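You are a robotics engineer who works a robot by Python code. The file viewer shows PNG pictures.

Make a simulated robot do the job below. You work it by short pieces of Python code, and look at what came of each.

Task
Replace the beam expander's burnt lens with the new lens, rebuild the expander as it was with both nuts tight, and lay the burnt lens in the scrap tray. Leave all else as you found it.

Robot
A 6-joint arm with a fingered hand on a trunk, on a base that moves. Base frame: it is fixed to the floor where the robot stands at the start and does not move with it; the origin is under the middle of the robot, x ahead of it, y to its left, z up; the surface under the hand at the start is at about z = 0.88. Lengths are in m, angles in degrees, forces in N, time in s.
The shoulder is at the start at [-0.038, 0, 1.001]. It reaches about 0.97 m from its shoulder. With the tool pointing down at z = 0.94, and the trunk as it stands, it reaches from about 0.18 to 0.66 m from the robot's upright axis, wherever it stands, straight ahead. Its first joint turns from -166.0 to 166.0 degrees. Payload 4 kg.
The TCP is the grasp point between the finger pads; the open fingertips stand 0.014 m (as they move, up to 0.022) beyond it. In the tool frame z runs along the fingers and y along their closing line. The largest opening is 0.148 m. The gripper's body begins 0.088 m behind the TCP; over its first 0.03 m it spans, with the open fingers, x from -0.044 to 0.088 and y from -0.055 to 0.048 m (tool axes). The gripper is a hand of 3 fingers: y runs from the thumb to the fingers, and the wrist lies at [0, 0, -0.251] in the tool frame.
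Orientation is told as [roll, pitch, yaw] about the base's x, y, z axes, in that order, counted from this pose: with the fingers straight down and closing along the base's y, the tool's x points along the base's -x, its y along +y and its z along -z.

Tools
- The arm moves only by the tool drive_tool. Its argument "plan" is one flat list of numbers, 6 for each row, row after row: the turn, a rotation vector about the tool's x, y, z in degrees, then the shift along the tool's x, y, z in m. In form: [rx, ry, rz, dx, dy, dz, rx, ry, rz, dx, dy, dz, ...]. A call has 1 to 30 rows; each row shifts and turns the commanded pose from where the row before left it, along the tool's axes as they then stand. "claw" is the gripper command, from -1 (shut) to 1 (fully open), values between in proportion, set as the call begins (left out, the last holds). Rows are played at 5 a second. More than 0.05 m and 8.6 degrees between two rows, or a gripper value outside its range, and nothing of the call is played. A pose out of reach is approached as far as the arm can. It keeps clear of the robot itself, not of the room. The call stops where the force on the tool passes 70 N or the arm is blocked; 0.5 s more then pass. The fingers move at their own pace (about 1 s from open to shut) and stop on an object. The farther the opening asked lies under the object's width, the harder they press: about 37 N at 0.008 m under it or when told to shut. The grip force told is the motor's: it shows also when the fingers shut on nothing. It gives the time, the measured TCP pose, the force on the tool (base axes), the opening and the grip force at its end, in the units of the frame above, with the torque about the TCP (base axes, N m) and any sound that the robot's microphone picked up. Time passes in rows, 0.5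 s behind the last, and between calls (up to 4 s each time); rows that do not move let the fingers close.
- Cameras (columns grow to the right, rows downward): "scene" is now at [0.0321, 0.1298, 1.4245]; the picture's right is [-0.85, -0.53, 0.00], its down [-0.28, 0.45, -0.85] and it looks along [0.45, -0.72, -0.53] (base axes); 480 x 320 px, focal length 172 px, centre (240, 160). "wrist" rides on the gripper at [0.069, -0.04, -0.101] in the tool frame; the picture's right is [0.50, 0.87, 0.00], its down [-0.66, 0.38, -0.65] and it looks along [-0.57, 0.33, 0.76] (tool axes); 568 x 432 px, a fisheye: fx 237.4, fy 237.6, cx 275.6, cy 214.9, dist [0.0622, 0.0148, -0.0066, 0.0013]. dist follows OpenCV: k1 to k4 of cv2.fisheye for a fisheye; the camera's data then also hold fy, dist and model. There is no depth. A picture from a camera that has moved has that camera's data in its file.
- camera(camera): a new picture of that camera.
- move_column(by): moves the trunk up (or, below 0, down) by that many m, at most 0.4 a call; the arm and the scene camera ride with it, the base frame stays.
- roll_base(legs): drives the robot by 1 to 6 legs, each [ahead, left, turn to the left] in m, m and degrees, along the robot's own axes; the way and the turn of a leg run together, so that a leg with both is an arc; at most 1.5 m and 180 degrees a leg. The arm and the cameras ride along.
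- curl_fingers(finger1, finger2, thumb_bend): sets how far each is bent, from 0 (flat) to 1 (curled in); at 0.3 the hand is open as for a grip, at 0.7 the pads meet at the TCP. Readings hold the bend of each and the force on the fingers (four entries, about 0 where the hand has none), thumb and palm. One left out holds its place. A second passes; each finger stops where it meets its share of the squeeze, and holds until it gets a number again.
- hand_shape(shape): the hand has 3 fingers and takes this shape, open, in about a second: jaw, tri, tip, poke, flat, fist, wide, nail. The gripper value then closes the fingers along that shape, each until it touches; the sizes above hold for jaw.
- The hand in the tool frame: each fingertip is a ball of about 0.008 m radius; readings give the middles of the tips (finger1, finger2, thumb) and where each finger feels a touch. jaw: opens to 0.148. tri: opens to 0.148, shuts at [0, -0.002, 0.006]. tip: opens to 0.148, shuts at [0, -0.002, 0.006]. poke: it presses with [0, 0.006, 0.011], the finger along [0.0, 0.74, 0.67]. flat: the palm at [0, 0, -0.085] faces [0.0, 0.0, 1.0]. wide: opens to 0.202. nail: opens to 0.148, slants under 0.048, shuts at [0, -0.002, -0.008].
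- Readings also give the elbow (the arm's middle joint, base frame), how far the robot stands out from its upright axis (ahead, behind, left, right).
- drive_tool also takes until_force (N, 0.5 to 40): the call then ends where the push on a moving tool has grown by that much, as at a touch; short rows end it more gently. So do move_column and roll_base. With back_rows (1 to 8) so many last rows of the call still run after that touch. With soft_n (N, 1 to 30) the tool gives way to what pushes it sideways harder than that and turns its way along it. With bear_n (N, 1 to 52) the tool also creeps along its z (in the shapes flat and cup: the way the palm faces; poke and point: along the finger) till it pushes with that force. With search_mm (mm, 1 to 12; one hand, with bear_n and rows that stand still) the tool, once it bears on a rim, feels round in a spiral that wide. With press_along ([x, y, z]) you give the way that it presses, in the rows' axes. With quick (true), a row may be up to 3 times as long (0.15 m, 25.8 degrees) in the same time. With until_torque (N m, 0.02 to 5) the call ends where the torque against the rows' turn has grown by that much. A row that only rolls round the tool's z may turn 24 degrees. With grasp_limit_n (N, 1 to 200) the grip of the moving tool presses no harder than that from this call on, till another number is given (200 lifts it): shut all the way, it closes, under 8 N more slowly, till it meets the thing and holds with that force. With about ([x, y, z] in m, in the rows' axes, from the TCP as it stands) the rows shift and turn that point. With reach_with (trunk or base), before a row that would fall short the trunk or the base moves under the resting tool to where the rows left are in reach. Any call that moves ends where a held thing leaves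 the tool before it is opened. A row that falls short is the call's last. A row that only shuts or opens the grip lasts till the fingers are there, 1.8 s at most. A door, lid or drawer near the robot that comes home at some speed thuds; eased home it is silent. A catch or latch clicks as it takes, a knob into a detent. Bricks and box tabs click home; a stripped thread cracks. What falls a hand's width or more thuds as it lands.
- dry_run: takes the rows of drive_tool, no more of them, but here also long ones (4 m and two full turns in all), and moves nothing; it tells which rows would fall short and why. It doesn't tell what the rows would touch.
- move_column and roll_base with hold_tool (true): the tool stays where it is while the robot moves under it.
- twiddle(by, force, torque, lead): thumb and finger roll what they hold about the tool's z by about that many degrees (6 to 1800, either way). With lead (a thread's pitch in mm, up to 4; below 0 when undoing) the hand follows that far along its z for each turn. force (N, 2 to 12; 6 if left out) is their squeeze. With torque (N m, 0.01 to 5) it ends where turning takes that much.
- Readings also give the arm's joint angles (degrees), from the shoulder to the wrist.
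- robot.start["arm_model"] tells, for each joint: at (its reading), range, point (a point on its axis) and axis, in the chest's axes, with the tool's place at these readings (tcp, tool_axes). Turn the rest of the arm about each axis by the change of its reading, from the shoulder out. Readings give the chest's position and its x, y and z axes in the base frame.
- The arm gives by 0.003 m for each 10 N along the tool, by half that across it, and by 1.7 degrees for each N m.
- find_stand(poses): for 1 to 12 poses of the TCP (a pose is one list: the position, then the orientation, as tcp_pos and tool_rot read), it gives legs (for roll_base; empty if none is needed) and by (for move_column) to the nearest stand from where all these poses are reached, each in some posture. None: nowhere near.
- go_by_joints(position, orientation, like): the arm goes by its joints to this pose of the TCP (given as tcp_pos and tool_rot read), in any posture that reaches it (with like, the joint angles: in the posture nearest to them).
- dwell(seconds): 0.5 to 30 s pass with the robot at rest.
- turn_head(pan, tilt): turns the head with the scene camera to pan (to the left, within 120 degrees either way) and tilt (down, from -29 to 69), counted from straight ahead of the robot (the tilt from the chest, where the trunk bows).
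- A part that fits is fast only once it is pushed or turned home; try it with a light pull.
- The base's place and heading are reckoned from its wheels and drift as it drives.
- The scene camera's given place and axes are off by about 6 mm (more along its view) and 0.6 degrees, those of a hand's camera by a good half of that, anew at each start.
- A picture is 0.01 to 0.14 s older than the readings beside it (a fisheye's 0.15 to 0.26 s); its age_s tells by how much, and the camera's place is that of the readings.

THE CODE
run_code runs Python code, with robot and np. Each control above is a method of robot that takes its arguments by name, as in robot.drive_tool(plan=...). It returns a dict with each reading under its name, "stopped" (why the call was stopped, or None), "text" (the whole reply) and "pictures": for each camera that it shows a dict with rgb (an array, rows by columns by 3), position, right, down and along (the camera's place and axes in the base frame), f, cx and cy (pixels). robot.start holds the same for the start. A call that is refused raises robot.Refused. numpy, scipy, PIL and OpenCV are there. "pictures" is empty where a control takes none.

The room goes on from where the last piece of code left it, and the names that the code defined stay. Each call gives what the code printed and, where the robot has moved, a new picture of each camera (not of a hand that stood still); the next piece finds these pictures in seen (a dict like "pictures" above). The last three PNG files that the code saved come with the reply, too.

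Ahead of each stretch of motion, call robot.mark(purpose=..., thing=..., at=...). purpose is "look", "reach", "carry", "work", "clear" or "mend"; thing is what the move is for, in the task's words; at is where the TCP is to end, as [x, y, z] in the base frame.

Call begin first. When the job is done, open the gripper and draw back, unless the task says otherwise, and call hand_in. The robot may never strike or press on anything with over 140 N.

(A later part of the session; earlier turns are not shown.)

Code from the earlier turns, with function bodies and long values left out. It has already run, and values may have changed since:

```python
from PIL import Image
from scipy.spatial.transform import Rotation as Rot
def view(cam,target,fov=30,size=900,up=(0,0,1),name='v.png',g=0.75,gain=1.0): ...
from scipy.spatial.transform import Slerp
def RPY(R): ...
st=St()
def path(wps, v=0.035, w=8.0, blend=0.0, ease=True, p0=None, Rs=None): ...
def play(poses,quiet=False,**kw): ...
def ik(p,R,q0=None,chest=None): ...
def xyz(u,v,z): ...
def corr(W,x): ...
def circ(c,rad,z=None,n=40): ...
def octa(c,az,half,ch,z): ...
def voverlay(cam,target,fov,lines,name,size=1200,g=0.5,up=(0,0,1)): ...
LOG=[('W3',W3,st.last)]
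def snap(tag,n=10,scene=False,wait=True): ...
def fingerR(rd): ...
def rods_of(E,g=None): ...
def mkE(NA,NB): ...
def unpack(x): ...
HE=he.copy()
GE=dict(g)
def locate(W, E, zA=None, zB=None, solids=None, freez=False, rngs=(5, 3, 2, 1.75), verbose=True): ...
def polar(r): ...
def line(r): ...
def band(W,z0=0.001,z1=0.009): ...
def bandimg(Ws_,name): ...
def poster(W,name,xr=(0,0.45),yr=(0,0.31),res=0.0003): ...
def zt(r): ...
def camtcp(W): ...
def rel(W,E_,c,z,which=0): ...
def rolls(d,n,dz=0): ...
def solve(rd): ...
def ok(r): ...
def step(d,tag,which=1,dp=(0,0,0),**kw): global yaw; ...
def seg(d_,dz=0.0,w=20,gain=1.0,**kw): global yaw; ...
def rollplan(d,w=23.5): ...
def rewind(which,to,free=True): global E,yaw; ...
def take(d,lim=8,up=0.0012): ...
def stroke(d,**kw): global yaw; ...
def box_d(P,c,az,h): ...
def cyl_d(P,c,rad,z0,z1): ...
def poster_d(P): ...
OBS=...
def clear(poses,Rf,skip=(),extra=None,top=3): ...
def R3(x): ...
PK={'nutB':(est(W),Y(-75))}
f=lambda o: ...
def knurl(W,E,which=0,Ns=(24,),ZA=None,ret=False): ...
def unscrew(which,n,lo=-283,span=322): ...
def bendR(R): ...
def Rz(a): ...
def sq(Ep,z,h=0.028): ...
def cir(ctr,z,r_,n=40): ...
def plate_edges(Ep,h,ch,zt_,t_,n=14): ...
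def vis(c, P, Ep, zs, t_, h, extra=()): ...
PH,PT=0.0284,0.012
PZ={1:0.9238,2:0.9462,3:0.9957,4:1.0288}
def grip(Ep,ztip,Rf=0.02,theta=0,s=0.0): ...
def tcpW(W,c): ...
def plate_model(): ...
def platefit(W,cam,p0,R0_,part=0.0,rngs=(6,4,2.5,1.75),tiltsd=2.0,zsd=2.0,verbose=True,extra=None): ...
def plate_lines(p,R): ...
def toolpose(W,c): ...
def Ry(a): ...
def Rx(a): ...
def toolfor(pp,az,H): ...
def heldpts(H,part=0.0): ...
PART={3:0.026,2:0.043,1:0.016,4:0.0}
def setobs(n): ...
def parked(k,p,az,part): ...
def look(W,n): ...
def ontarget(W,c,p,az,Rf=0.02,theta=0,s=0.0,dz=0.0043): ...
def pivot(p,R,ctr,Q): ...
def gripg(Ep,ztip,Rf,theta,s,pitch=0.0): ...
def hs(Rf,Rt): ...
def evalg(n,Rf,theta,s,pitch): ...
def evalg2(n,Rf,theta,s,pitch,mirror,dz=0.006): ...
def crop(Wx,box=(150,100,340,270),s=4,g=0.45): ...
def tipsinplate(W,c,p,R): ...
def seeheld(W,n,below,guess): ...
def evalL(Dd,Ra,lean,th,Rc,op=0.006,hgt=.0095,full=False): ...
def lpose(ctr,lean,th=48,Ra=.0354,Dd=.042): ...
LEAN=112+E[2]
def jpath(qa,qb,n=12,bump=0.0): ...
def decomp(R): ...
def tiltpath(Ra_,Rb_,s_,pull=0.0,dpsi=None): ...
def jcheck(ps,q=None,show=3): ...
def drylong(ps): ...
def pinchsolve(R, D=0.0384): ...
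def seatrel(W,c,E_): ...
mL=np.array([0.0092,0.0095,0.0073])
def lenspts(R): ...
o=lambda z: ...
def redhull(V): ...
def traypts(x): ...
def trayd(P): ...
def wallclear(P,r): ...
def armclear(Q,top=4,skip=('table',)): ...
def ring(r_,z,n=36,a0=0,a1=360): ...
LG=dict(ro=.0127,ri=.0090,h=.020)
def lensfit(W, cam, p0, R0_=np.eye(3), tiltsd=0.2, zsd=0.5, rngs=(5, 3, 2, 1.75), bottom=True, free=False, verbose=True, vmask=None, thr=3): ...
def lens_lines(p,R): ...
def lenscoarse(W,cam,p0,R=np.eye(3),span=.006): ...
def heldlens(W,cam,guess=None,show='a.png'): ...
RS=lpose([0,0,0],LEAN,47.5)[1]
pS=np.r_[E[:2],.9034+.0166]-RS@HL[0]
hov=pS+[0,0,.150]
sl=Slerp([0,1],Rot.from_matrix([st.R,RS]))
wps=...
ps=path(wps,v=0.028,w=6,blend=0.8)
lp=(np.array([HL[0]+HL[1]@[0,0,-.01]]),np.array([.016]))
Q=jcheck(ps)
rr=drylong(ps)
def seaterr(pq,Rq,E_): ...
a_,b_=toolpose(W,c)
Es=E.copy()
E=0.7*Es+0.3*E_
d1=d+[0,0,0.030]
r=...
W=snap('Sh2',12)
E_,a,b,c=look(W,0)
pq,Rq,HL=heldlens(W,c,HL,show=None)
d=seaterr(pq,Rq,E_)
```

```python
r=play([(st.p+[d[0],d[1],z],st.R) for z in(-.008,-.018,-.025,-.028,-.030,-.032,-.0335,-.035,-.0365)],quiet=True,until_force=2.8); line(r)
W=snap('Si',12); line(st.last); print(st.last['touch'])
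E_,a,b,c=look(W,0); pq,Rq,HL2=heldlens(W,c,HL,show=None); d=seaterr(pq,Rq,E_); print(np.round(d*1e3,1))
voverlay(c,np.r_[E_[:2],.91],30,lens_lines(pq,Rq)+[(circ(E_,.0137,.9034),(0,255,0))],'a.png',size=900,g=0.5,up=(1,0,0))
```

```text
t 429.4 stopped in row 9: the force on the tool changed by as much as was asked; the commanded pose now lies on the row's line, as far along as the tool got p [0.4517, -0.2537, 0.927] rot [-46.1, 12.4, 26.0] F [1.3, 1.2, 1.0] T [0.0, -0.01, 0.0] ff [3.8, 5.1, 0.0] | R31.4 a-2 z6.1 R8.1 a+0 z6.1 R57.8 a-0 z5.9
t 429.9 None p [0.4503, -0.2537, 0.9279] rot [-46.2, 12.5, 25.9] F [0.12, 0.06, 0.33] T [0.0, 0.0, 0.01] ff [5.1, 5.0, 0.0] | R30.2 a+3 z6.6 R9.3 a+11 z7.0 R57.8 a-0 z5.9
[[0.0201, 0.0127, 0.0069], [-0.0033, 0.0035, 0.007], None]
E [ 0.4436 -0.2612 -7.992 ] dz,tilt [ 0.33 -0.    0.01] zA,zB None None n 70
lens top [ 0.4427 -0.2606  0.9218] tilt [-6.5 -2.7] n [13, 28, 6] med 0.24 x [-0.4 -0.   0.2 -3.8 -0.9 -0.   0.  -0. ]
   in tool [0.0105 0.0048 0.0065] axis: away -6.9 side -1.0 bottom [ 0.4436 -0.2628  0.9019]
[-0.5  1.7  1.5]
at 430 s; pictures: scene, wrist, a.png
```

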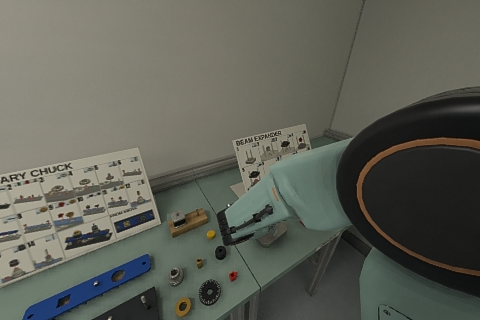

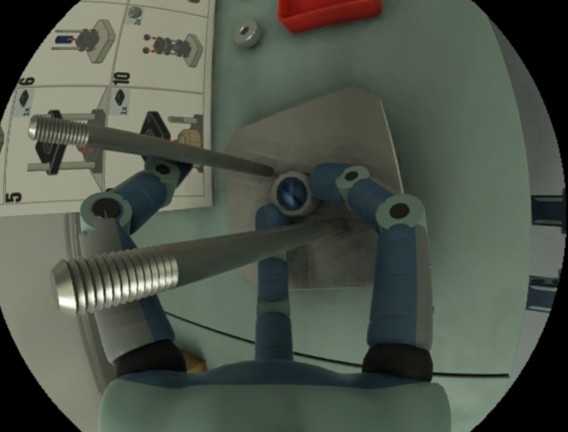

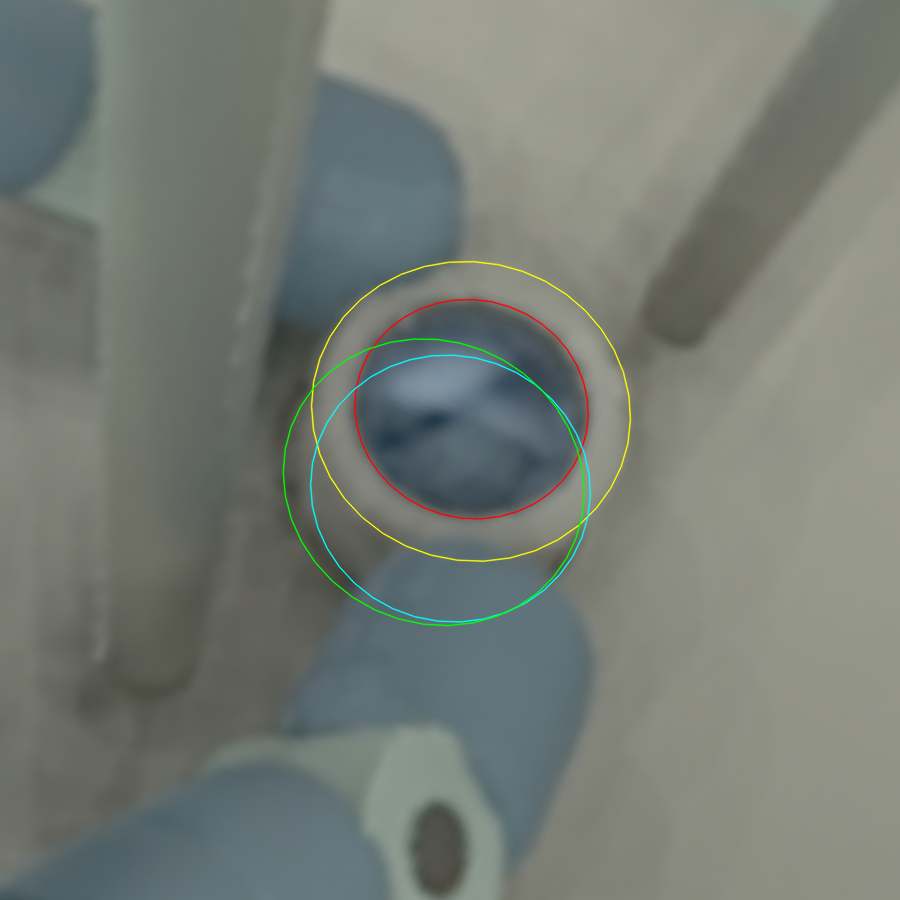

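```python
print('cmd-meas',np.round((st.p-np.array(st.last['tcp_pos']))*1e3,1))
robot.mark(purpose='mend',thing='new lens',at=list(st.p+[-.0004,.0018,-.002]))
r=play([(st.p+[-.0004,.001,0.0003],st.R),(st.p+[-.0006,.002,0.0003],st.R)],quiet=True); line(r)
W=snap('Si2',12); line(st.last)
E_,a,b,c=look(W,0); pq,Rq,HL2=heldlens(W,c,HL2,show=None); d=seaterr(pq,Rq,E_); print(np.round(d*1e3,1))
voverlay(c,np.r_[E_[:2],.91],30,lens_lines(pq,Rq)+[(circ(E_,.0137,.9034),(0,255,0))],'a.png',size=700,g=0.5,up=(1,0,0))
```

```text
cmd-meas [ 1.4  0.  -0.9]
t 430.5 None p [0.4512, -0.2514, 0.9274] rot [-46.2, 12.5, 25.9] F [-0.2, -0.1, 0.4] T [0.02, 0.04, -0.02] ff [5.0, 4.7, 0.1] | R30.2 a+3 z6.6 R9.3 a+11 z7.0 R57.8 a-0 z5.9
t 431.0 None p [0.4513, -0.2514, 0.9274] rot [-46.2, 12.5, 25.9] F [-0.33, -0.42, -0.46] T [-0.01, 0.01, -0.02] ff [5.0, 4.7, 0.0] | R30.2 a+3 z6.6 R9.3 a+11 z7.0 R57.8 a-0 z5.9
E [ 0.443  -0.2604 -8.0967] dz,tilt [-0.03  0.01 -0.  ] zA,zB None None n 62
lens top [ 0.4412 -0.2581  0.9214] tilt [-7.  -3.8] n [12, 28, 3] med 0.24 x [-0.2  0.3  0.2 -0.6 -1.1  0.   0.  -0. ]
   in tool [0.0102 0.0047 0.0062] axis: away -7.7 side -1.9 bottom [ 0.4426 -0.2605  0.9016]
[-0.1  0.   1.8]
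at 431 s; pictures: scene, wrist, a.png
```

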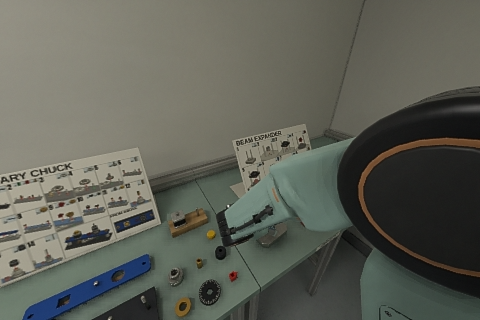

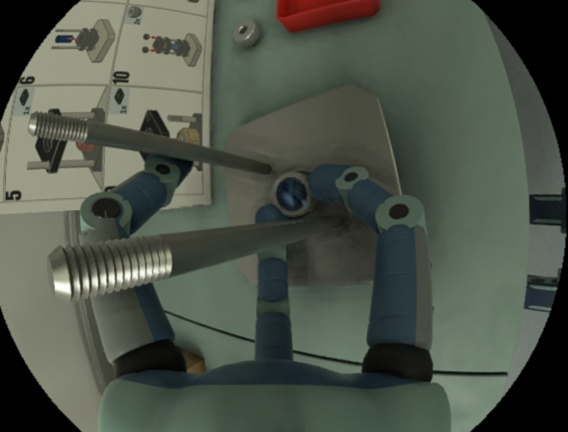

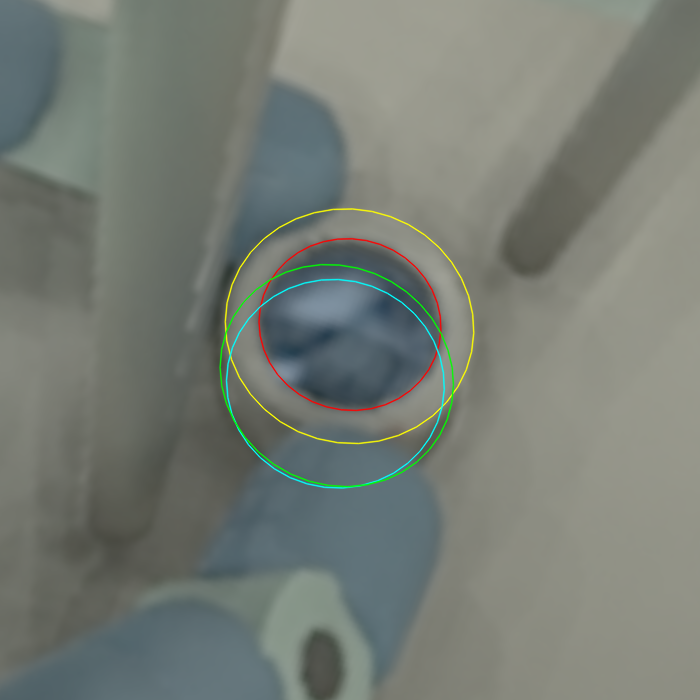

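```python
r=play([(st.p+dd,st.R) for dd in([0,0,-.0012],[.0003,-.0007,-.0022],[.0006,-.0016,-.003])],quiet=True); line(r)
W=snap('Si3',12); line(st.last)
E_,a,b,c=look(W,0); pq,Rq,HL2=heldlens(W,c,HL2,show=None); d=seaterr(pq,Rq,E_); print(np.round(d*1e3,1))
voverlay(c,np.r_[E_[:2],.91],30,lens_lines(pq,Rq)+[(circ(E_,.0137,.9034),(0,255,0))],'a.png',size=700,g=0.5,up=(1,0,0))
```

```text
t 431.8 None p [0.4494, -0.2527, 0.9248] rot [-46.2, 12.6, 25.9] F [0.9, -0.4, 3.1] T [-0.04, 0.0, -0.01] ff [4.8, 5.4, 0.0] | R27.8 a+3 z5.7 R9.3 a+11 z7.0 R57.8 a-0 z5.9
t 432.3 None p [0.4493, -0.2527, 0.9249] rot [-46.2, 12.6, 25.9] F [0.78, -0.75, 2.06] T [-0.01, 0.0, 0.02] ff [4.8, 5.4, 0.0] | R27.8 a+3 z5.7 R9.3 a+11 z7.0 R57.8 a-0 z5.9
E [ 0.4423 -0.2612 -7.8738] dz,tilt [ 0.82 -0.01 -0.01] zA,zB None None n 66
lens top [ 0.441  -0.2602  0.9193] tilt [-3.4 -0.1] n [12, 25, 5] med 0.22 x [-0.4  0.2  0.2  3.7  3.6 -0.   0.   0. ]
   in tool [0.0096 0.0037 0.0068] axis: away -3.3 side 0.8 bottom [ 0.4411 -0.2614  0.8993]
[0.7 0.2 4.1]
at 432 s; pictures: scene, wrist, a.png
```

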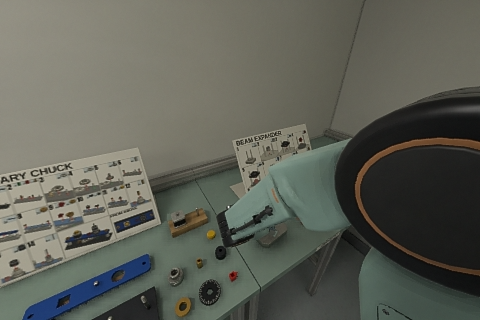

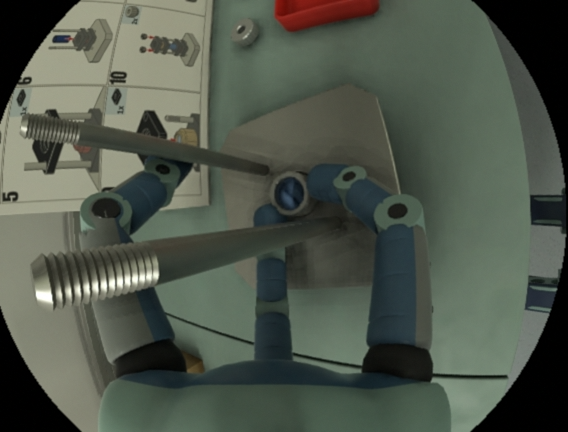

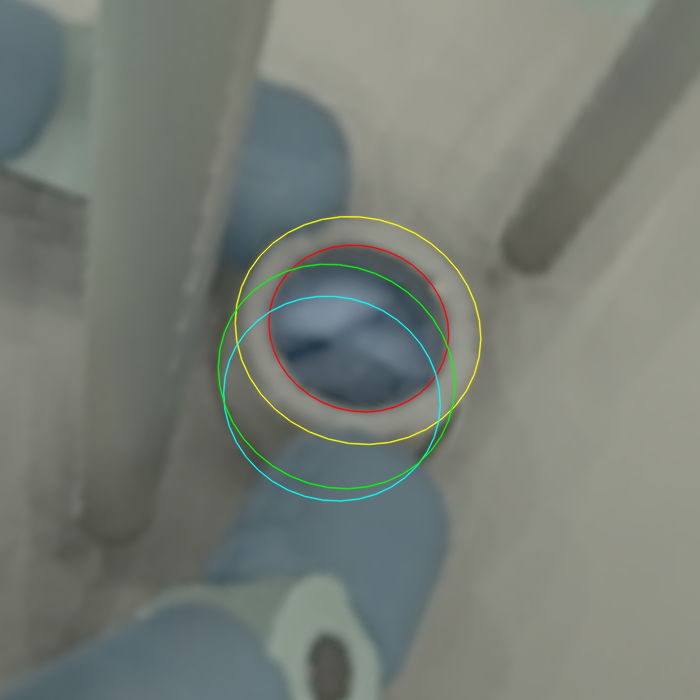

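```python
robot.mark(purpose='clear',thing='new lens',at=list(st.p+[0,0,0.15]))
r=robot.curl_fingers(finger1=bendR(0.039),finger2=bendR(0.014)); st.last=r; line(r)
W=snap('Sr',12); line(st.last)
E_,a,b,c=look(W,0)
pq=lenscoarse(W,c,np.r_[E_[:2],.920],span=.004); pq,Rq=lensfit(W,c,pq,zsd=1.5,tiltsd=4,rngs=(2,2,1.75),thr=2,bottom=False); print('rel E',np.round((pq-np.r_[E_[:2],.9034])*1e3,1))
voverlay(c,np.r_[E_[:2],.91],30,lens_lines(pq,Rq)[:2]+[(circ(E_,.0137,.9034),(0,255,0))],'a.png',size=700,g=0.5,up=(1,0,0))
Wq=[l for l in LOG if l[0]=='Lg2'][-1][1]; Eq,_,_,cq=look(Wq,0)
p2_,R2_=lensfit(Wq,cq,np.r_[Eq[:2]+[-.001,0],.920],zsd=1.5,tiltsd=4,rngs=(2,2,1.75),thr=2,bottom=False); print('old rel E',np.round((p2_-np.r_[Eq[:2],.9034])*1e3,1))
voverlay(cq,np.r_[Eq[:2],.91],30,lens_lines(p2_,R2_)[:2]+[(circ(Eq,.0137,.9034),(0,255,0))],'b.png',size=700,g=0.5,up=(1,0,0))
```

```text
t 433.3 None p [0.4493, -0.2528, 0.9247] rot [-46.2, 12.5, 25.9] F [-0.17, -0.17, 1.15] T [-0.03, 0.01, 0.03] ff [0.7, 0.2, 0.0] | R39.9 a+1 z5.3 R14.3 a+6 z5.6 R57.8 a-0 z5.9
t 433.8 None p [0.4489, -0.2526, 0.9249] rot [-46.2, 12.6, 25.9] F [-0.4, 0.3, 1.27] T [-0.01, 0.06, -0.01] ff [1.8, 0.1, 0.0] | R39.4 a+1 z7.4 R14.3 a+6 z5.6 R57.8 a-0 z5.9
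E [ 0.4418 -0.2613 -7.9407] dz,tilt [ 0.92 -0.01 -0.  ] zA,zB None None n 67
lens top [ 0.4402 -0.2599  0.9208] tilt [-0.1  1.2] n [15, 36, 0] med 0.16 x [-0.7  0.3  0.8 -0.1  1.2 -0.   0.   0. ]
rel E [-1.7  1.3 17.4]
E [ 0.4422 -0.2605 -8.081 ] dz,tilt [ 0.29  0.   -0.02] zA,zB None None n 58
lens top [ 0.4411 -0.2604  0.9201] tilt [ 0.5 -0.4] n [17, 33, 0] med 0.18 x [-0.1  0.1  0.1  0.5 -0.4  0.   0.   0. ]
old rel E [-1.1  0.1 16.7]
at 434 s; pictures: scene, wrist, a.png, b.png
```

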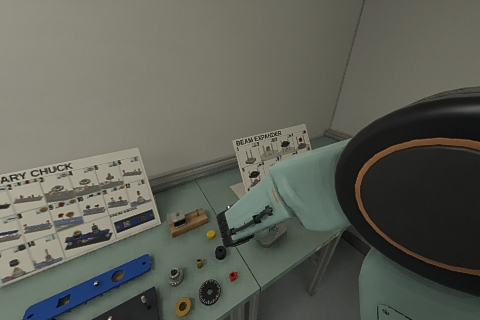

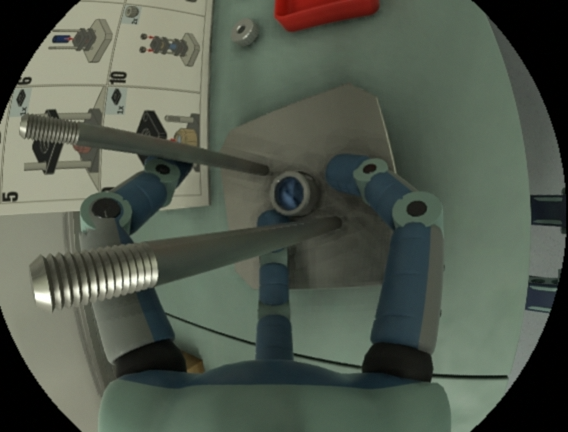

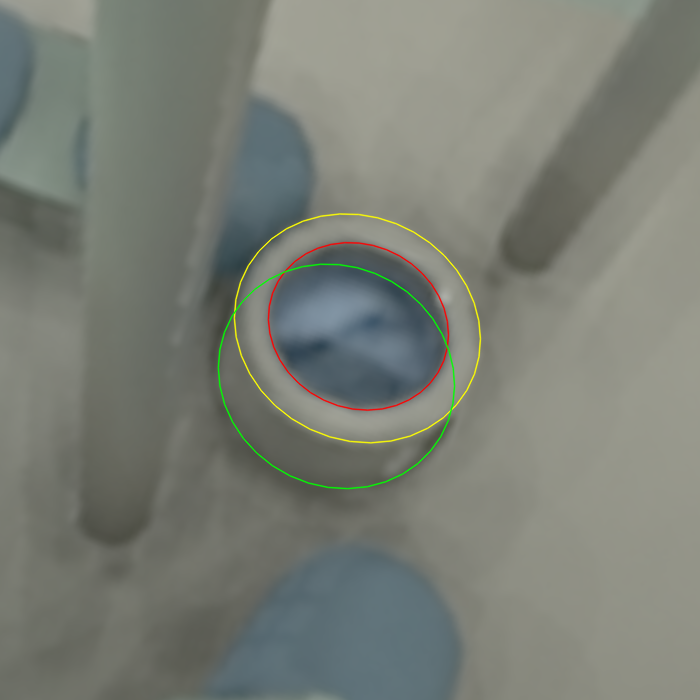

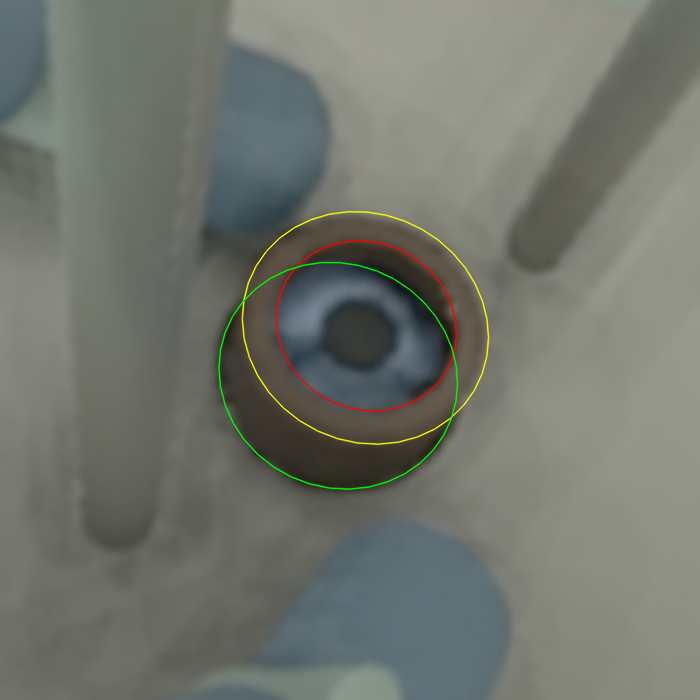

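```python
for th in(-41,-43,-45):
    print(th,[(s,round(float(evalg2(1,.008,th,s,0,0)[0])*1e3,1),str(evalg2(1,.008,th,s,0,0)[1])) for s in(0,-.002,-.004,-.006)])
TH1,S1=-43,-0.004
p1_=PK['P1']['p']; az1=Rot.from_matrix(PK['P1']['Rp']).as_euler('xyz',degrees=True)[2]; ex1=Rz(az1)@np.array([1.,0,0])
pg,Rg=gripg(np.r_[p1_[:2],az1],p1_[2]-0.0065,0.008,TH1,S1)
clear([(pg,Rg)],dict(f1=.008,f2=.008,th=.066),top=4,skip=('P1',)); clear([(pg+ex1*.0045-Rg[:,2]*t,Rg) for t in(0,.01,.02,.04)],dict(f1=.008,f2=.008,th=.076),top=5)
pre=pg+ex1*.0045-Rg[:,2]*0.042
q,e=ik(pg,Rg,np.array([73,25,0,102,62,55,-24.])); print(np.round(q),e)
for dz in(0,.13): print(np.round(ik(*(lambda a:(a[0]+[0,0,dz],a[1]))(gripg(E,PZ[1]-.0065,.008,TH1-3,S1)),np.array([33,26,0,88,34,86,-53.]))[0]))
top=st.p+[0.001,0,0.150]
t0,a0=decomp(st.R); t1,a1=decomp(Rg); dpsi=(a1-a0)%360-360; print(dpsi)
P2_=top+[-0.04,-0.08,0.012]; P3_=pre+[0,0.012,0.06]
wps=[(top,st.R),((top+P2_)/2,tiltpath(st.R,Rg,.075,.5,dpsi))]+[(P2_+(P3_-P2_)*(s_-.15)/.79+[0,0,.01*np.sin(np.pi*(s_-.15)/.79)],tiltpath(st.R,Rg,s_,.5,dpsi)) for s_ in np.linspace(.15,.94,9)]+[(pre,Rg)]
psb=path(wps[1:],v=0.045,w=8.55,blend=0.8,p0=top,Rs=st.R); print(len(psb)); setobs(0); clear(psb,dict(f1=.039,f2=.014,th=.058),top=6); Q=jcheck(psb); armclear(Q)
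```

```text
-41 [(0, 2.9, 'B:body z-91'), (-0.002, 4.8, 'B:body z-91'), (-0.004, 6.7, 'B:f2 z-12'), (-0.006, 7.4, 'B:f2 z-12')]
-43 [(0, 5.8, 'B:f2 z-12'), (-0.002, 6.2, 'B:f2 z-12'), (-0.004, 6.7, 'B:f2 z-12'), (-0.006, 7.4, 'B:f2 z-12')]
-45 [(0, 5.8, 'B:f2 z-12'), (-0.002, 6.2, 'B:f2 z-12'), (-0.004, 6.7, 'B:f2 z-12'), (-0.006, 6.7, 'base:f2 z-11')]
clearance: [('P4', 0.6, 0, 'f2'), ('table', 3.9, 0, 'f2'), ('P2', 25.4, 0, 'f2'), ('tray', 30.2, 0, 'th')]
clearance: [('P1', 2.3, 0, 'th'), ('P4', 3.8, 0, 'f2'), ('table', 3.9, 0, 'f2'), ('P2', 21.1, 0, 'f2'), ('tray', 25.9, 0, 'th')]
[ 74.  27.   0. 104.  69.  57. -31.] 2.4869871997667023e-13
[ 34.  29.   0.  86.  38.  91. -55.]
[ 36.  22.   0.  76.  39. 106. -45.]
-224.79540892190877
30
clearance: [('P1', 16.6, 29, 'th'), ('rodB', 23.7, 1, 'f2'), ('rodA', 30.7, 0, 'f1'), ('table', 31.0, 29, 'f2'), ('P2', 32.6, 29, 'f1'), ('P4', 35.2, 29, 'th')]
max joint step [6. 4. 0. 2. 9. 4. 5.] min|j5| 44 max err 0.0 end [ 78.  25.   0. 104.  66.  61. -29.] max j3 120
arm clearance: [('rodA', 146, 1, 3), ('P1', 166, 29, 3), ('P2', 171, 29, 3), ('rodB', 172, 2, 3)]
at 434 s; pictures: none, as the robot has not moved
```

```python
TH1,S1=-42,-0.003
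pg,Rg=gripg(np.r_[p1_[:2],az1],p1_[2]-0.0065,0.008,TH1,S1); pre=pg+ex1*.0045-Rg[:,2]*0.042
p0_=st.p.copy()
r=play([(p0_+[min(z/0.004,1)*0.0012,0,z],st.R) for z in(.004,.014,.032,.056,.082,.108,.132,.150)],quiet=True); line(r)
if not r['stopped']:
    top=st.p.copy(); t0,a0=decomp(st.R); t1,a1=decomp(Rg); dpsi=(a1-a0)%360-360
    P2_=top+[-0.04,-0.08,0.012]; P3_=pre+[0,0.012,0.06]
    wps=[((top+P2_)/2,tiltpath(st.R,Rg,.075,.5,dpsi))]+[(P2_+(P3_-P2_)*(s_-.15)/.79+[0,0,.01*np.sin(np.pi*(s_-.15)/.79)],tiltpath(st.R,Rg,s_,.5,dpsi)) for s_ in np.linspace(.15,.94,9)]+[(pre,Rg)]
    ps=path(wps,v=0.045,w=8.55,blend=0.8); print(len(ps),st.p); clear(ps,dict(f1=.039,f2=.014,th=.058),top=4)
    if st.p[2]>1.07:
        robot.mark(purpose='reach',thing='lowest plate with the red iris',at=list(pg))
        r=play(ps)
        r=robot.curl_fingers(finger1=0.7,finger2=0.7,thumb_bend=bendR(0.074)); st.last=r
        W=snap('P1h2',10); line(st.last)
        cw=corr(W,HE); p,R=platefit(W,cw,p1_,Rz(az1),part=PART[1],tiltsd=0.3,zsd=1.5,rngs=(5,3,2,1.75))
        voverlay(cw,p,50,plate_lines(p,R),'a.png',size=800,g=0.4,up=(1,0,0))
```

```text
t 435.9 None p [0.4512, -0.255, 1.073] rot [-46.1, 12.4, 26.0] F [-1.1, 0.0, -0.4] T [0.0, 0.0, -0.01] ff [0.0, 0.0, 0.0] | R40.0 a+0 z6.3 R14.7 a+3 z5.9 R57.8 a-0 z5.9
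30 [ 0.4529 -0.2533  1.0743]
clearance: [('P1', 16.7, 29, 'f2'), ('rodB', 23.7, 1, 'f2'), ('rodA', 30.6, 0, 'f1'), ('table', 31.7, 29, 'f2')]
time=442.4 | stopped=None | tcp_pos=[0.2284, -0.5665, 0.9369] | tool_rot=[0.2, 42.0, 166.7] | force=[-0.1, -0.4, -0.5] | torque=[0.0, -0.01, 0.01] | width=0.0697 | gripper_force=0.0 | bend=[0.53, 0.66, 0.44] | finger forces=[0.0, 0.0, 0.0, 0.0, 0.1, 0.1] | fingertips=[[0.0345, 0.0202, 0.0063], [-0.0131, 0.0066, 0.0059], [-0.0005, -0.0578, 0.0059]] | joint angles=[77.9, 24.9, 0.0, 102.3, 63.8, 61.1, -27.2]
   >> ["joints allow a turn about the tool's z of: [200.0, -140.0]"]
   cmd-meas mm [ 1.4  2.8 -1.6] deg [ 0.14 -0.03 -0.07]
t 444.2 None p [0.2288, -0.5663, 0.9374] rot [0.3, 41.9, 166.9] F [0.28, 0.19, 0.13] T [0.02, 0.01, 0.0] ff [0.0, 0.0, 0.1] | R10.7 a-3 z7.4 R8.1 a-5 z5.5 R78.6 a+0 z6.7
plate p [ 0.2717 -0.5374  0.9055] rpy [ 1.1000e-01 -1.0000e-02 -1.0353e+02] n 81 med 0.21 x [-0.5  0.1 -0.6 -0.  -0.1 -0. ]
at 444 s; pictures: scene, wrist, a.png
```

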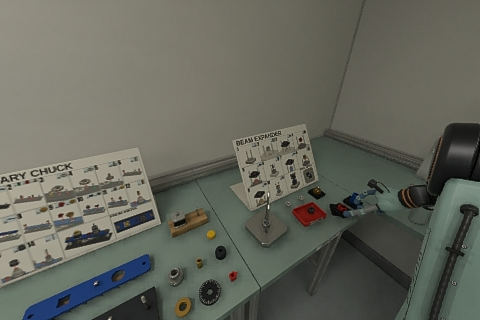

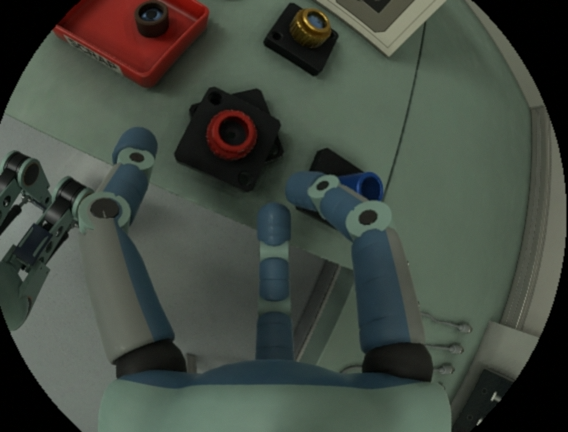

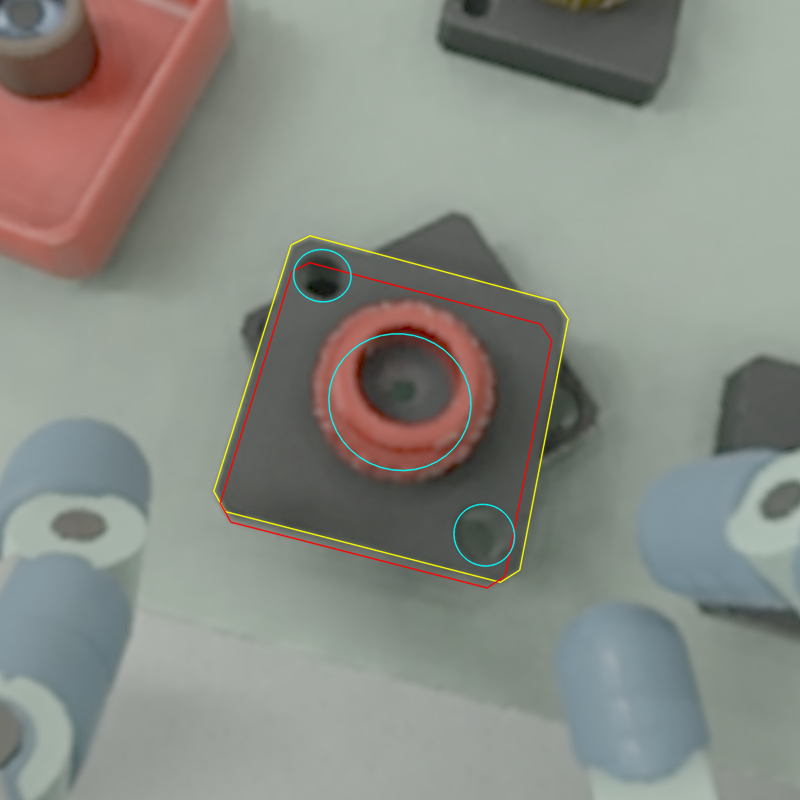

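```python
d=gripg(np.r_[p[:2],az1],p[2]-0.0068,0.008,TH1,S1)[0]+ex1*0.004-camtcp(W)
r=play([(st.p+d*[a,a,b],st.R) for a,b in((.2,.12),(.48,.38),(.75,.65),(.92,.87),(1,1))],quiet=True,until_force=3); line(r)
W=snap('P1g2',10); line(st.last); cw=corr(W,HE)
p,R=platefit(W,cw,p,Rz(az1),part=PART[1],tiltsd=0.3,zsd=1.5,rngs=(4,3,2,1.75)); tipsinplate(W,cw,p,R)
voverlay(cw,p,50,plate_lines(p,R),'a.png',size=700,g=0.4,up=(1,0,0))
```

```text
t 446.3 None p [0.2575, -0.5693, 0.903] rot [0.2, 41.9, 166.9] F [-0.3, 0.5, -0.5] T [0.01, 0.03, 0.02] ff [0.0, 0.1, 0.0] | R9.0 a+3 z6.3 R8.1 a-5 z5.5 R78.6 a+0 z6.7
t 446.8 None p [0.2574, -0.5692, 0.9031] rot [0.3, 41.9, 166.9] F [-0.26, 0.2, 0.06] T [-0.02, -0.02, -0.02] ff [0.0, 0.0, 0.1] | R9.0 a+3 z6.3 R8.1 a-5 z5.5 R78.6 a+0 z6.7
plate p [ 0.2724 -0.5373  0.9061] rpy [ 1.0000e-02 -3.0000e-02 -1.0356e+02] n 67 med 0.14 x [ 0.7  0.   0.6 -0.  -0.  -0.1]
tips in plate frame (mm) [[38.1, 2.1, -3.8], [37.9, -9.0, -12.7], [-45.4, -3.5, -9.3]]
at 447 s; pictures: scene, wrist, a.png
```

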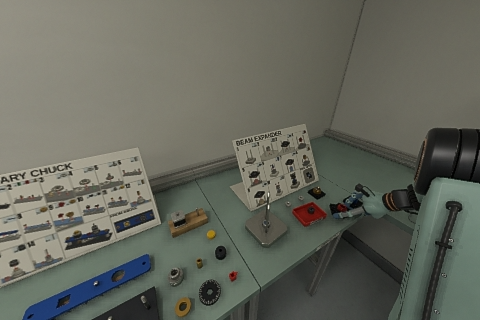

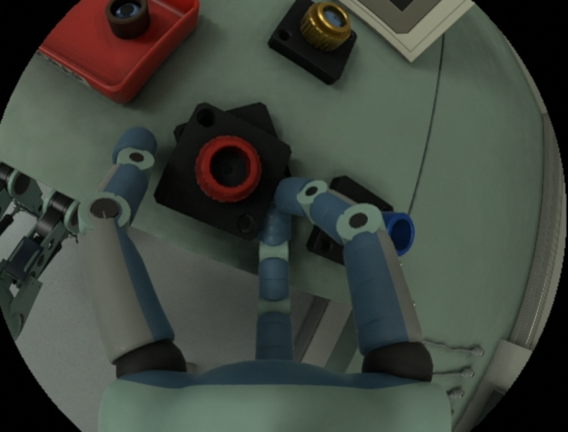

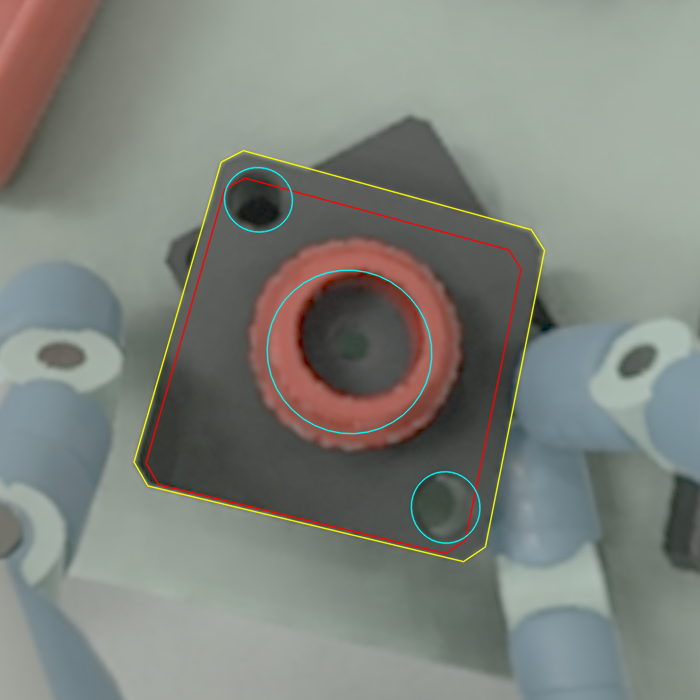

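```python
r=robot.curl_fingers(thumb_bend=bendR(0.0595)); st.last=r; line(r); print(r['bend'],r.get('touch'))
W=snap('P1c2',10); line(st.last); print(st.last['touch']); cw=corr(W,HE)
p,R=platefit(W,cw,p+ex1*.005,Rz(az1),part=PART[1],tiltsd=2,zsd=1.5,rngs=(5,3,2,1.75)); tipsinplate(W,cw,p,R); a_,b_=toolpose(W,cw); H1=(b_.T@(p-a_),b_.T@R)
print(np.round(H1[0],4),np.round(Rot.from_matrix(Rz(az1).T@R).as_euler('xyz',degrees=True),1))
voverlay(cw,p,50,plate_lines(p,R),'a.png',size=700,g=0.4,up=(1,0,0))
```

```text
t 448.1 None p [0.2573, -0.5692, 0.9031] rot [0.3, 41.9, 166.9] F [-0.17, -0.05, 0.02] T [-0.02, -0.01, 0.06] ff [5.8, 5.7, 10.6] | R8.8 a+13 z6.3 R10.5 a-15 z5.8 R62.0 a-1 z5.9
[0.69, 0.69, 0.44] [[0.0064, 0.001, 0.0063], [-0.0064, 0.001, 0.0059], [0.0004, -0.0573, 0.0054]]
t 448.6 None p [0.2573, -0.5693, 0.9029] rot [0.3, 41.9, 166.9] F [-0.16, -0.08, 0.21] T [-0.06, 0.02, -0.02] ff [6.4, 6.6, 11.6] | R8.9 a-0 z4.8 R9.1 a-12 z5.7 R63.7 a-0 z5.8
[[0.0081, 0.0, 0.0057], [-0.0059, -0.0002, 0.0065], [0.0, -0.0585, 0.0025]]
plate p [ 0.2713 -0.5407  0.9064] rpy [ 6.0000e-02  1.5000e-01 -1.0173e+02] n 55 med 0.15 x [-0.   1.5  0.3  0.1 -0.1  1.8]
tips in plate frame (mm) [[34.2, 0.4, -2.9], [35.6, -9.9, -13.2], [-34.0, -3.0, -9.4]]
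[ 0.0087 -0.0297  0.0016] [0.1 0.2 1.8]
at 449 s; pictures: scene, wrist, a.png
```

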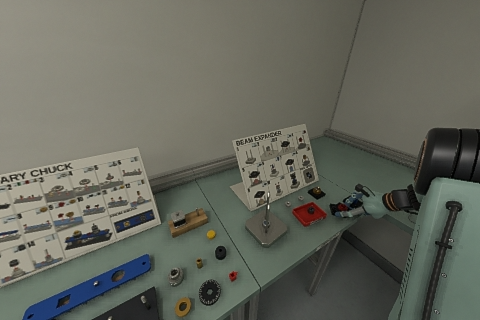

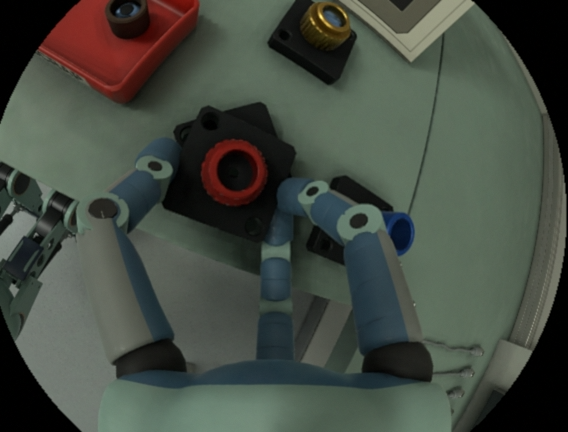

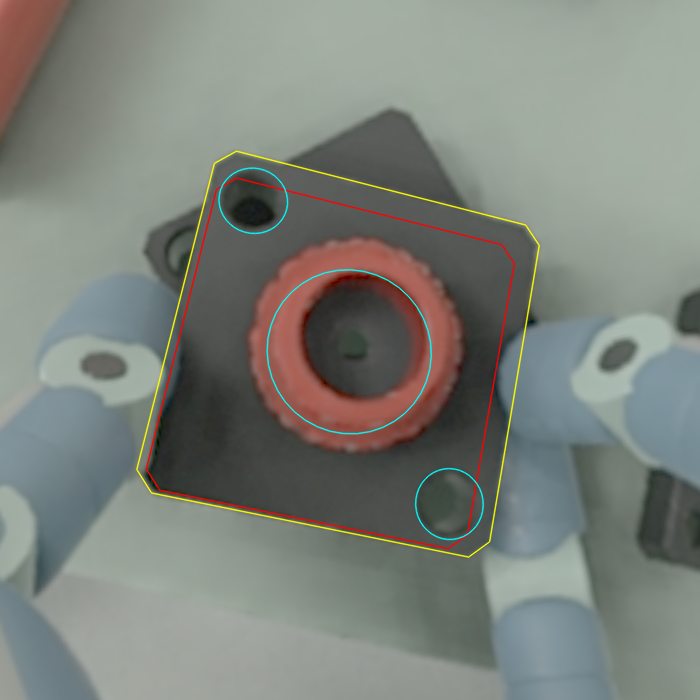

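```python
E=np.array([0.4419,-0.2613,-7.8])
pt,Rt=toolfor(np.r_[E[:2],1.057],E[2],H1); print(pt,RPY(Rt))
mid=Slerp([0,1],Rot.from_matrix([st.R,Rt]))
wps=[(st.p+[0,0,0.03],st.R),(st.p+[0.015,0.03,0.10],mid(0.15).as_matrix()),(pt+[-0.015,-0.075,0.014],mid(0.95).as_matrix()),(pt+[0,0,0.007],Rt),(pt,Rt)]
ps=path(wps,v=0.032,w=7,blend=0.8); print(len(ps)); setobs(0); OBS.pop('P1',None); clear(ps[1:],dict(f1=.01,f2=.01,th=.063),extra=heldpts(H1,.015),top=7); Q=jcheck(ps); armclear(Q)
robot.mark(purpose='carry',thing='lowest plate with the red iris',at=list(pt+[0,0,PZ[1]-1.057]))
r=play(ps)
W=snap('P1o2',10); line(st.last); print(st.last['touch'])
E_,c,p,R,H1=seeheld(W,1,0,H1); A_,B_=rods_of(E_)
voverlay(c,p,45,plate_lines(p,R)+[(circ(A_,.003,1.037),(0,255,0)),(circ(B_,.003,1.037),(0,255,0)),(octa(E_[:2],E_[2],GE['bh'],GE['bc'],GE['bz']),(255,0,255))],'a.png',size=1000,g=0.45,up=(1,0,0))
```

```text
[ 0.47000899 -0.27362436  1.0525662 ] [  0.55183615  41.62945783 -99.04188169]
18
clearance: [('rodB', 5.0, 16, 'f2'), ('rodA', 7.0, 16, 'held'), ('P4', 37.2, 0, 'f2'), ('table', 47.1, 0, 'f2'), ('tray', 48.0, 0, 'th'), ('P2', 50.8, 0, 'f2'), ('P3', 85.9, 0, 'held')]
max joint step [4. 3. 0. 4. 4. 6. 2.] min|j5| 58 max err 0.0 end [ 36.  19.   0.  79.  37. 101. -45.] max j3 103
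arm clearance: [('rodB', 140, 17, 3), ('P2', 140, 0, 3), ('P4', 148, 0, 3), ('poster', 170, 17, 3)]
time=452.5 | stopped=None | tcp_pos=[0.4706, -0.2759, 1.0513] | tool_rot=[0.4, 41.5, -99.2] | force=[-0.7, 0.0, -1.7] | torque=[-0.03, -0.04, 0.03] | width=0.0542 | gripper_force=12.2 | bend=[0.69, 0.69, 0.42] | finger forces=[6.2, 6.5, 0.1, 0.1, 11.7, 0.0] | fingertips=[[0.0077, 0.0044, 0.0048], [-0.0071, 0.0052, 0.0072], [-0.0003, -0.0637, 0.0058]] | joint angles=[35.8, 19.8, 0.0, 78.9, 36.9, 101.4, -44.6]
   >> ['touch: [[0.0072, -0.0005, 0.0062], [-0.0069, 0.0004, 0.0066], [0.0001, -0.0581, 0.0018]]', "joints allow a turn about the tool's z of: [210.0, -120.0]"]
   cmd-meas mm [-0.6  2.3  1.3] deg [ 0.11 -0.13  0.06]
t 453.0 None p [0.4705, -0.2764, 1.0515] rot [0.4, 41.5, -99.2] F [-0.14, 0.1, -0.81] T [-0.01, 0.0, 0.03] ff [6.2, 6.4, 11.6] | R8.9 a-0 z4.8 R8.8 a-6 z7.2 R63.7 a-0 z5.8
[[0.0073, -0.0002, 0.0061], [-0.0061, 0.0006, 0.006], [-0.0005, -0.0575, 0.0019]]
E [ 0.442  -0.2625 -7.9271] dz,tilt [ 0.09  0.   -0.  ] zA,zB None None n 31
plate p [ 0.4423 -0.2645  1.0542] rpy [-0.31  0.89 -7.63] n 60 med 0.06 x [ 0.1  0.1 -0.7 -0.   0.9  0.3]
in tool [ 0.0084 -0.0296  0.0022] [-41.8   2.2   0.5] rel E [ 0.5 -1.9  0. ]
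at 453 s; pictures: scene, wrist, a.png
```

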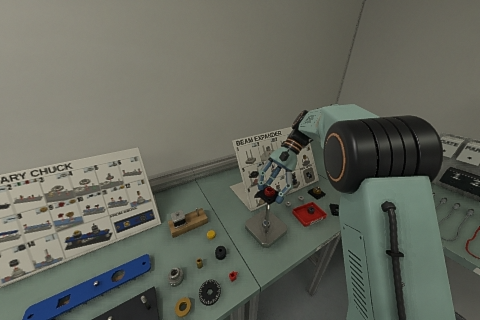

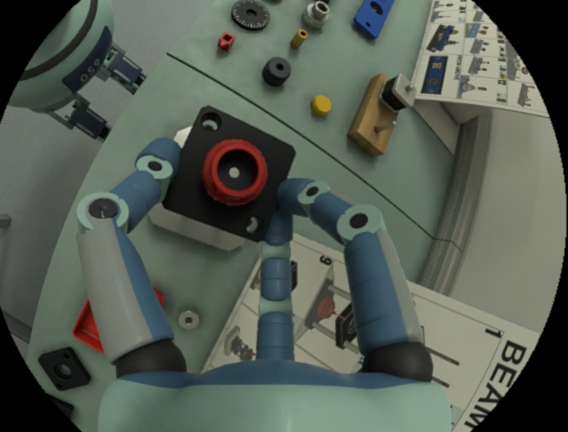

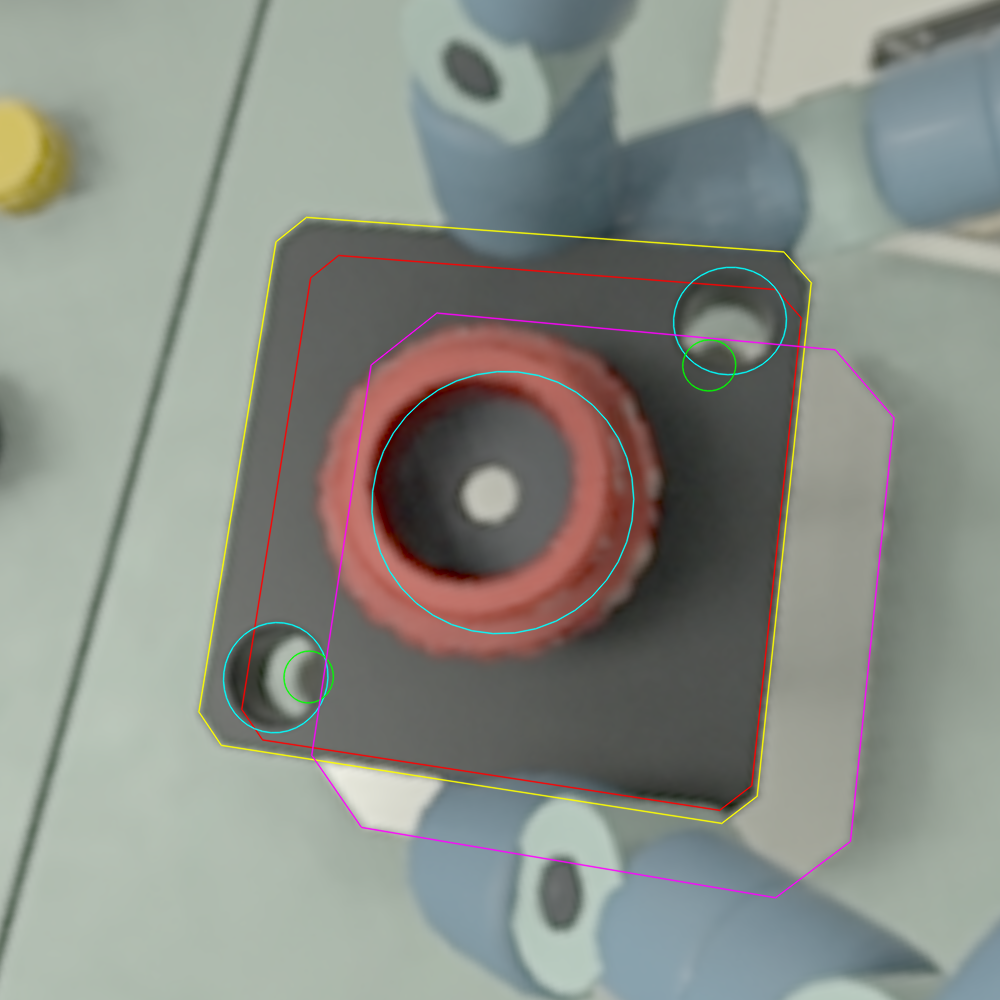

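```python
def holes(W,c,p,R,E_,name='a.png'):
    ims=[]
    for k,cc in enumerate(((-.0208,.0208),(.0208,-.0208))):
        h=p+R@np.array([cc[0],cc[1],0]); hb=p+R@np.array([cc[0],cc[1],-PT]); rod=rods_of(E_)[k]
        L=[(circ(cc,.0046,-PT+.001)@R.T+p,(255,255,0)),(circ(rod,.003,1.037),(0,255,0)),(circ(hb,.003,1.037),(255,0,255))]
        voverlay(c,hb,9,L,name,size=500,g=0.6,up=Rz(E[2])@np.array([1.,0,0])); a=np.array(Image.open(name))
        b=view(c,hb,9,500,up=Rz(E[2])@np.array([1.,0,0]),name=None,g=0.6); ims.append(np.vstack([a,b['rgb']])); print('px/mm',round(b['f']/np.linalg.norm(c['position']-hb)/1e3,1))
    Image.fromarray(np.hstack(ims)).save(name)
holes(W,c,p,R,E_)
```

```text
px/mm 22.9
px/mm 23.2
at 453 s; pictures: a.png
```

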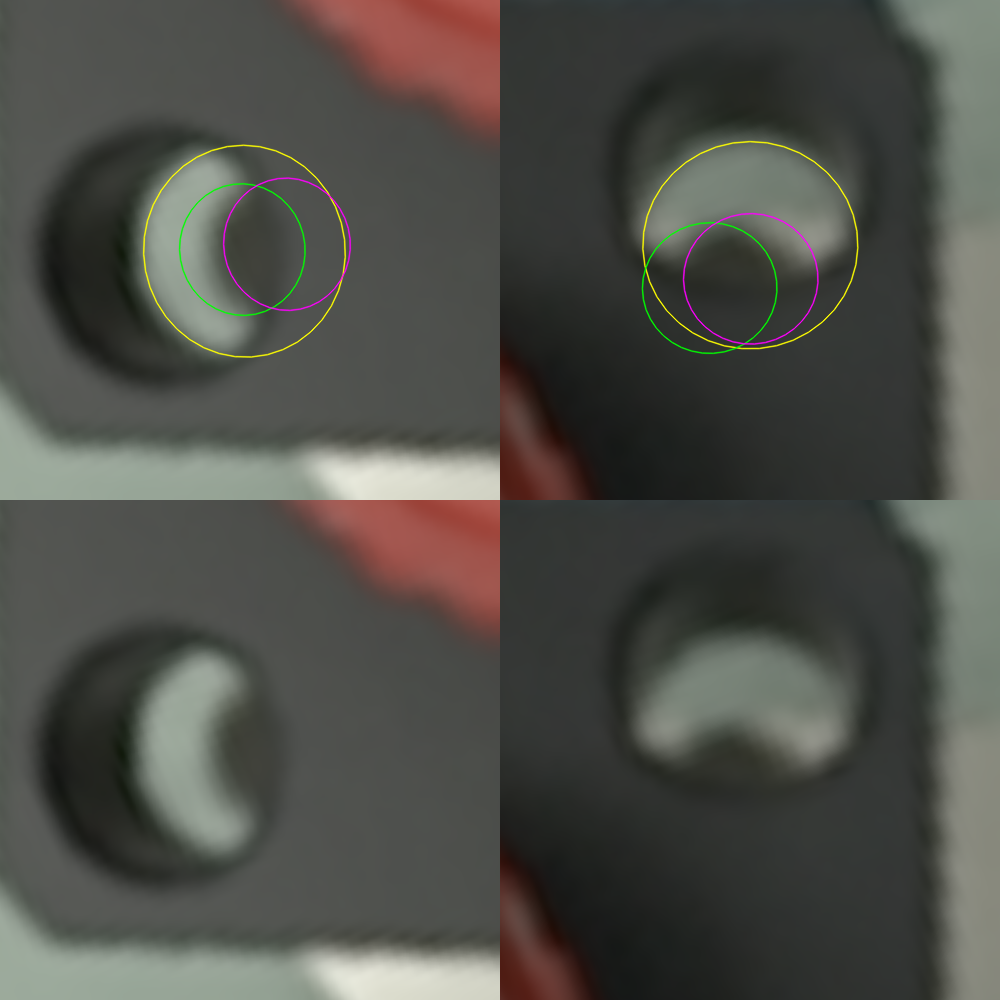

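```python
dxy=Rz(E[2])@np.array([-.0005,.0007,0]); Z=p[2]-0.9282
zs=[.003,.007,.012,.02,.04,.06,.08,.1,Z-.012,Z-.007,Z-.004,Z-.002,Z,Z+.002,Z+.004]
r=play([(st.p+dxy+[0,0,-z],st.R) for z in zs],quiet=True,until_force=4.5); line(r)
W=snap('P1s',10); line(st.last); print(st.last['touch'])
E_,a,b,c=look(W,1); a_,b_=toolpose(W,c)
p,R=platefit(W,c,a_+b_@H1[0],b_@H1[1],part=PART[1],tiltsd=2,rngs=(4,3,2,1.75)); tipsinplate(W,c,p,R); print('rel E',np.round(Rz(E_[2]).T@(p-np.r_[E_[:2],0.9282])*1e3,1))
voverlay(c,p,60,plate_lines(p,R),'a.png',size=800,g=0.45,up=(1,0,0))
```

```text
t 454.4 stopped in row 4: the force on the tool changed by as much as was asked; the commanded pose now lies on the row's line, as far along as the tool got p [0.4697, -0.2746, 1.0431] rot [0.6, 41.5, -99.1] F [0.3, -1.4, -1.3] T [-0.03, -0.05, 0.0] ff [6.6, 6.7, 11.8] | R8.0 a+2 z6.4 R8.8 a-6 z7.2 R63.7 a-0 z5.8
t 454.9 None p [0.4697, -0.2746, 1.0432] rot [0.6, 41.5, -99.1] F [0.71, -1.21, -1.32] T [-0.02, -0.04, 0.02] ff [6.6, 6.6, 11.8] | R8.0 a+2 z6.4 R8.8 a-6 z7.2 R63.7 a-0 z5.8
[[0.0073, 0.0003, 0.0067], [-0.0061, -0.0004, 0.0057], [0.0002, -0.058, 0.0017]]
E [ 0.4425 -0.2617 -7.8689] dz,tilt [ 0.18  0.   -0.  ] zA,zB None None n 42
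plate p [ 0.4421 -0.2623  1.0464] rpy [-0.09  1.02 -7.68] n 60 med 0.06 x [-0.1 -0.1 -0.1  0.1  0.1 -0.1]
tips in plate frame (mm) [[34.1, 0.7, -3.2], [34.9, -9.2, -13.0], [-33.9, -2.9, -9.1]]
rel E [ -0.3  -0.7 118.2]
at 455 s; pictures: scene, wrist, a.png
```

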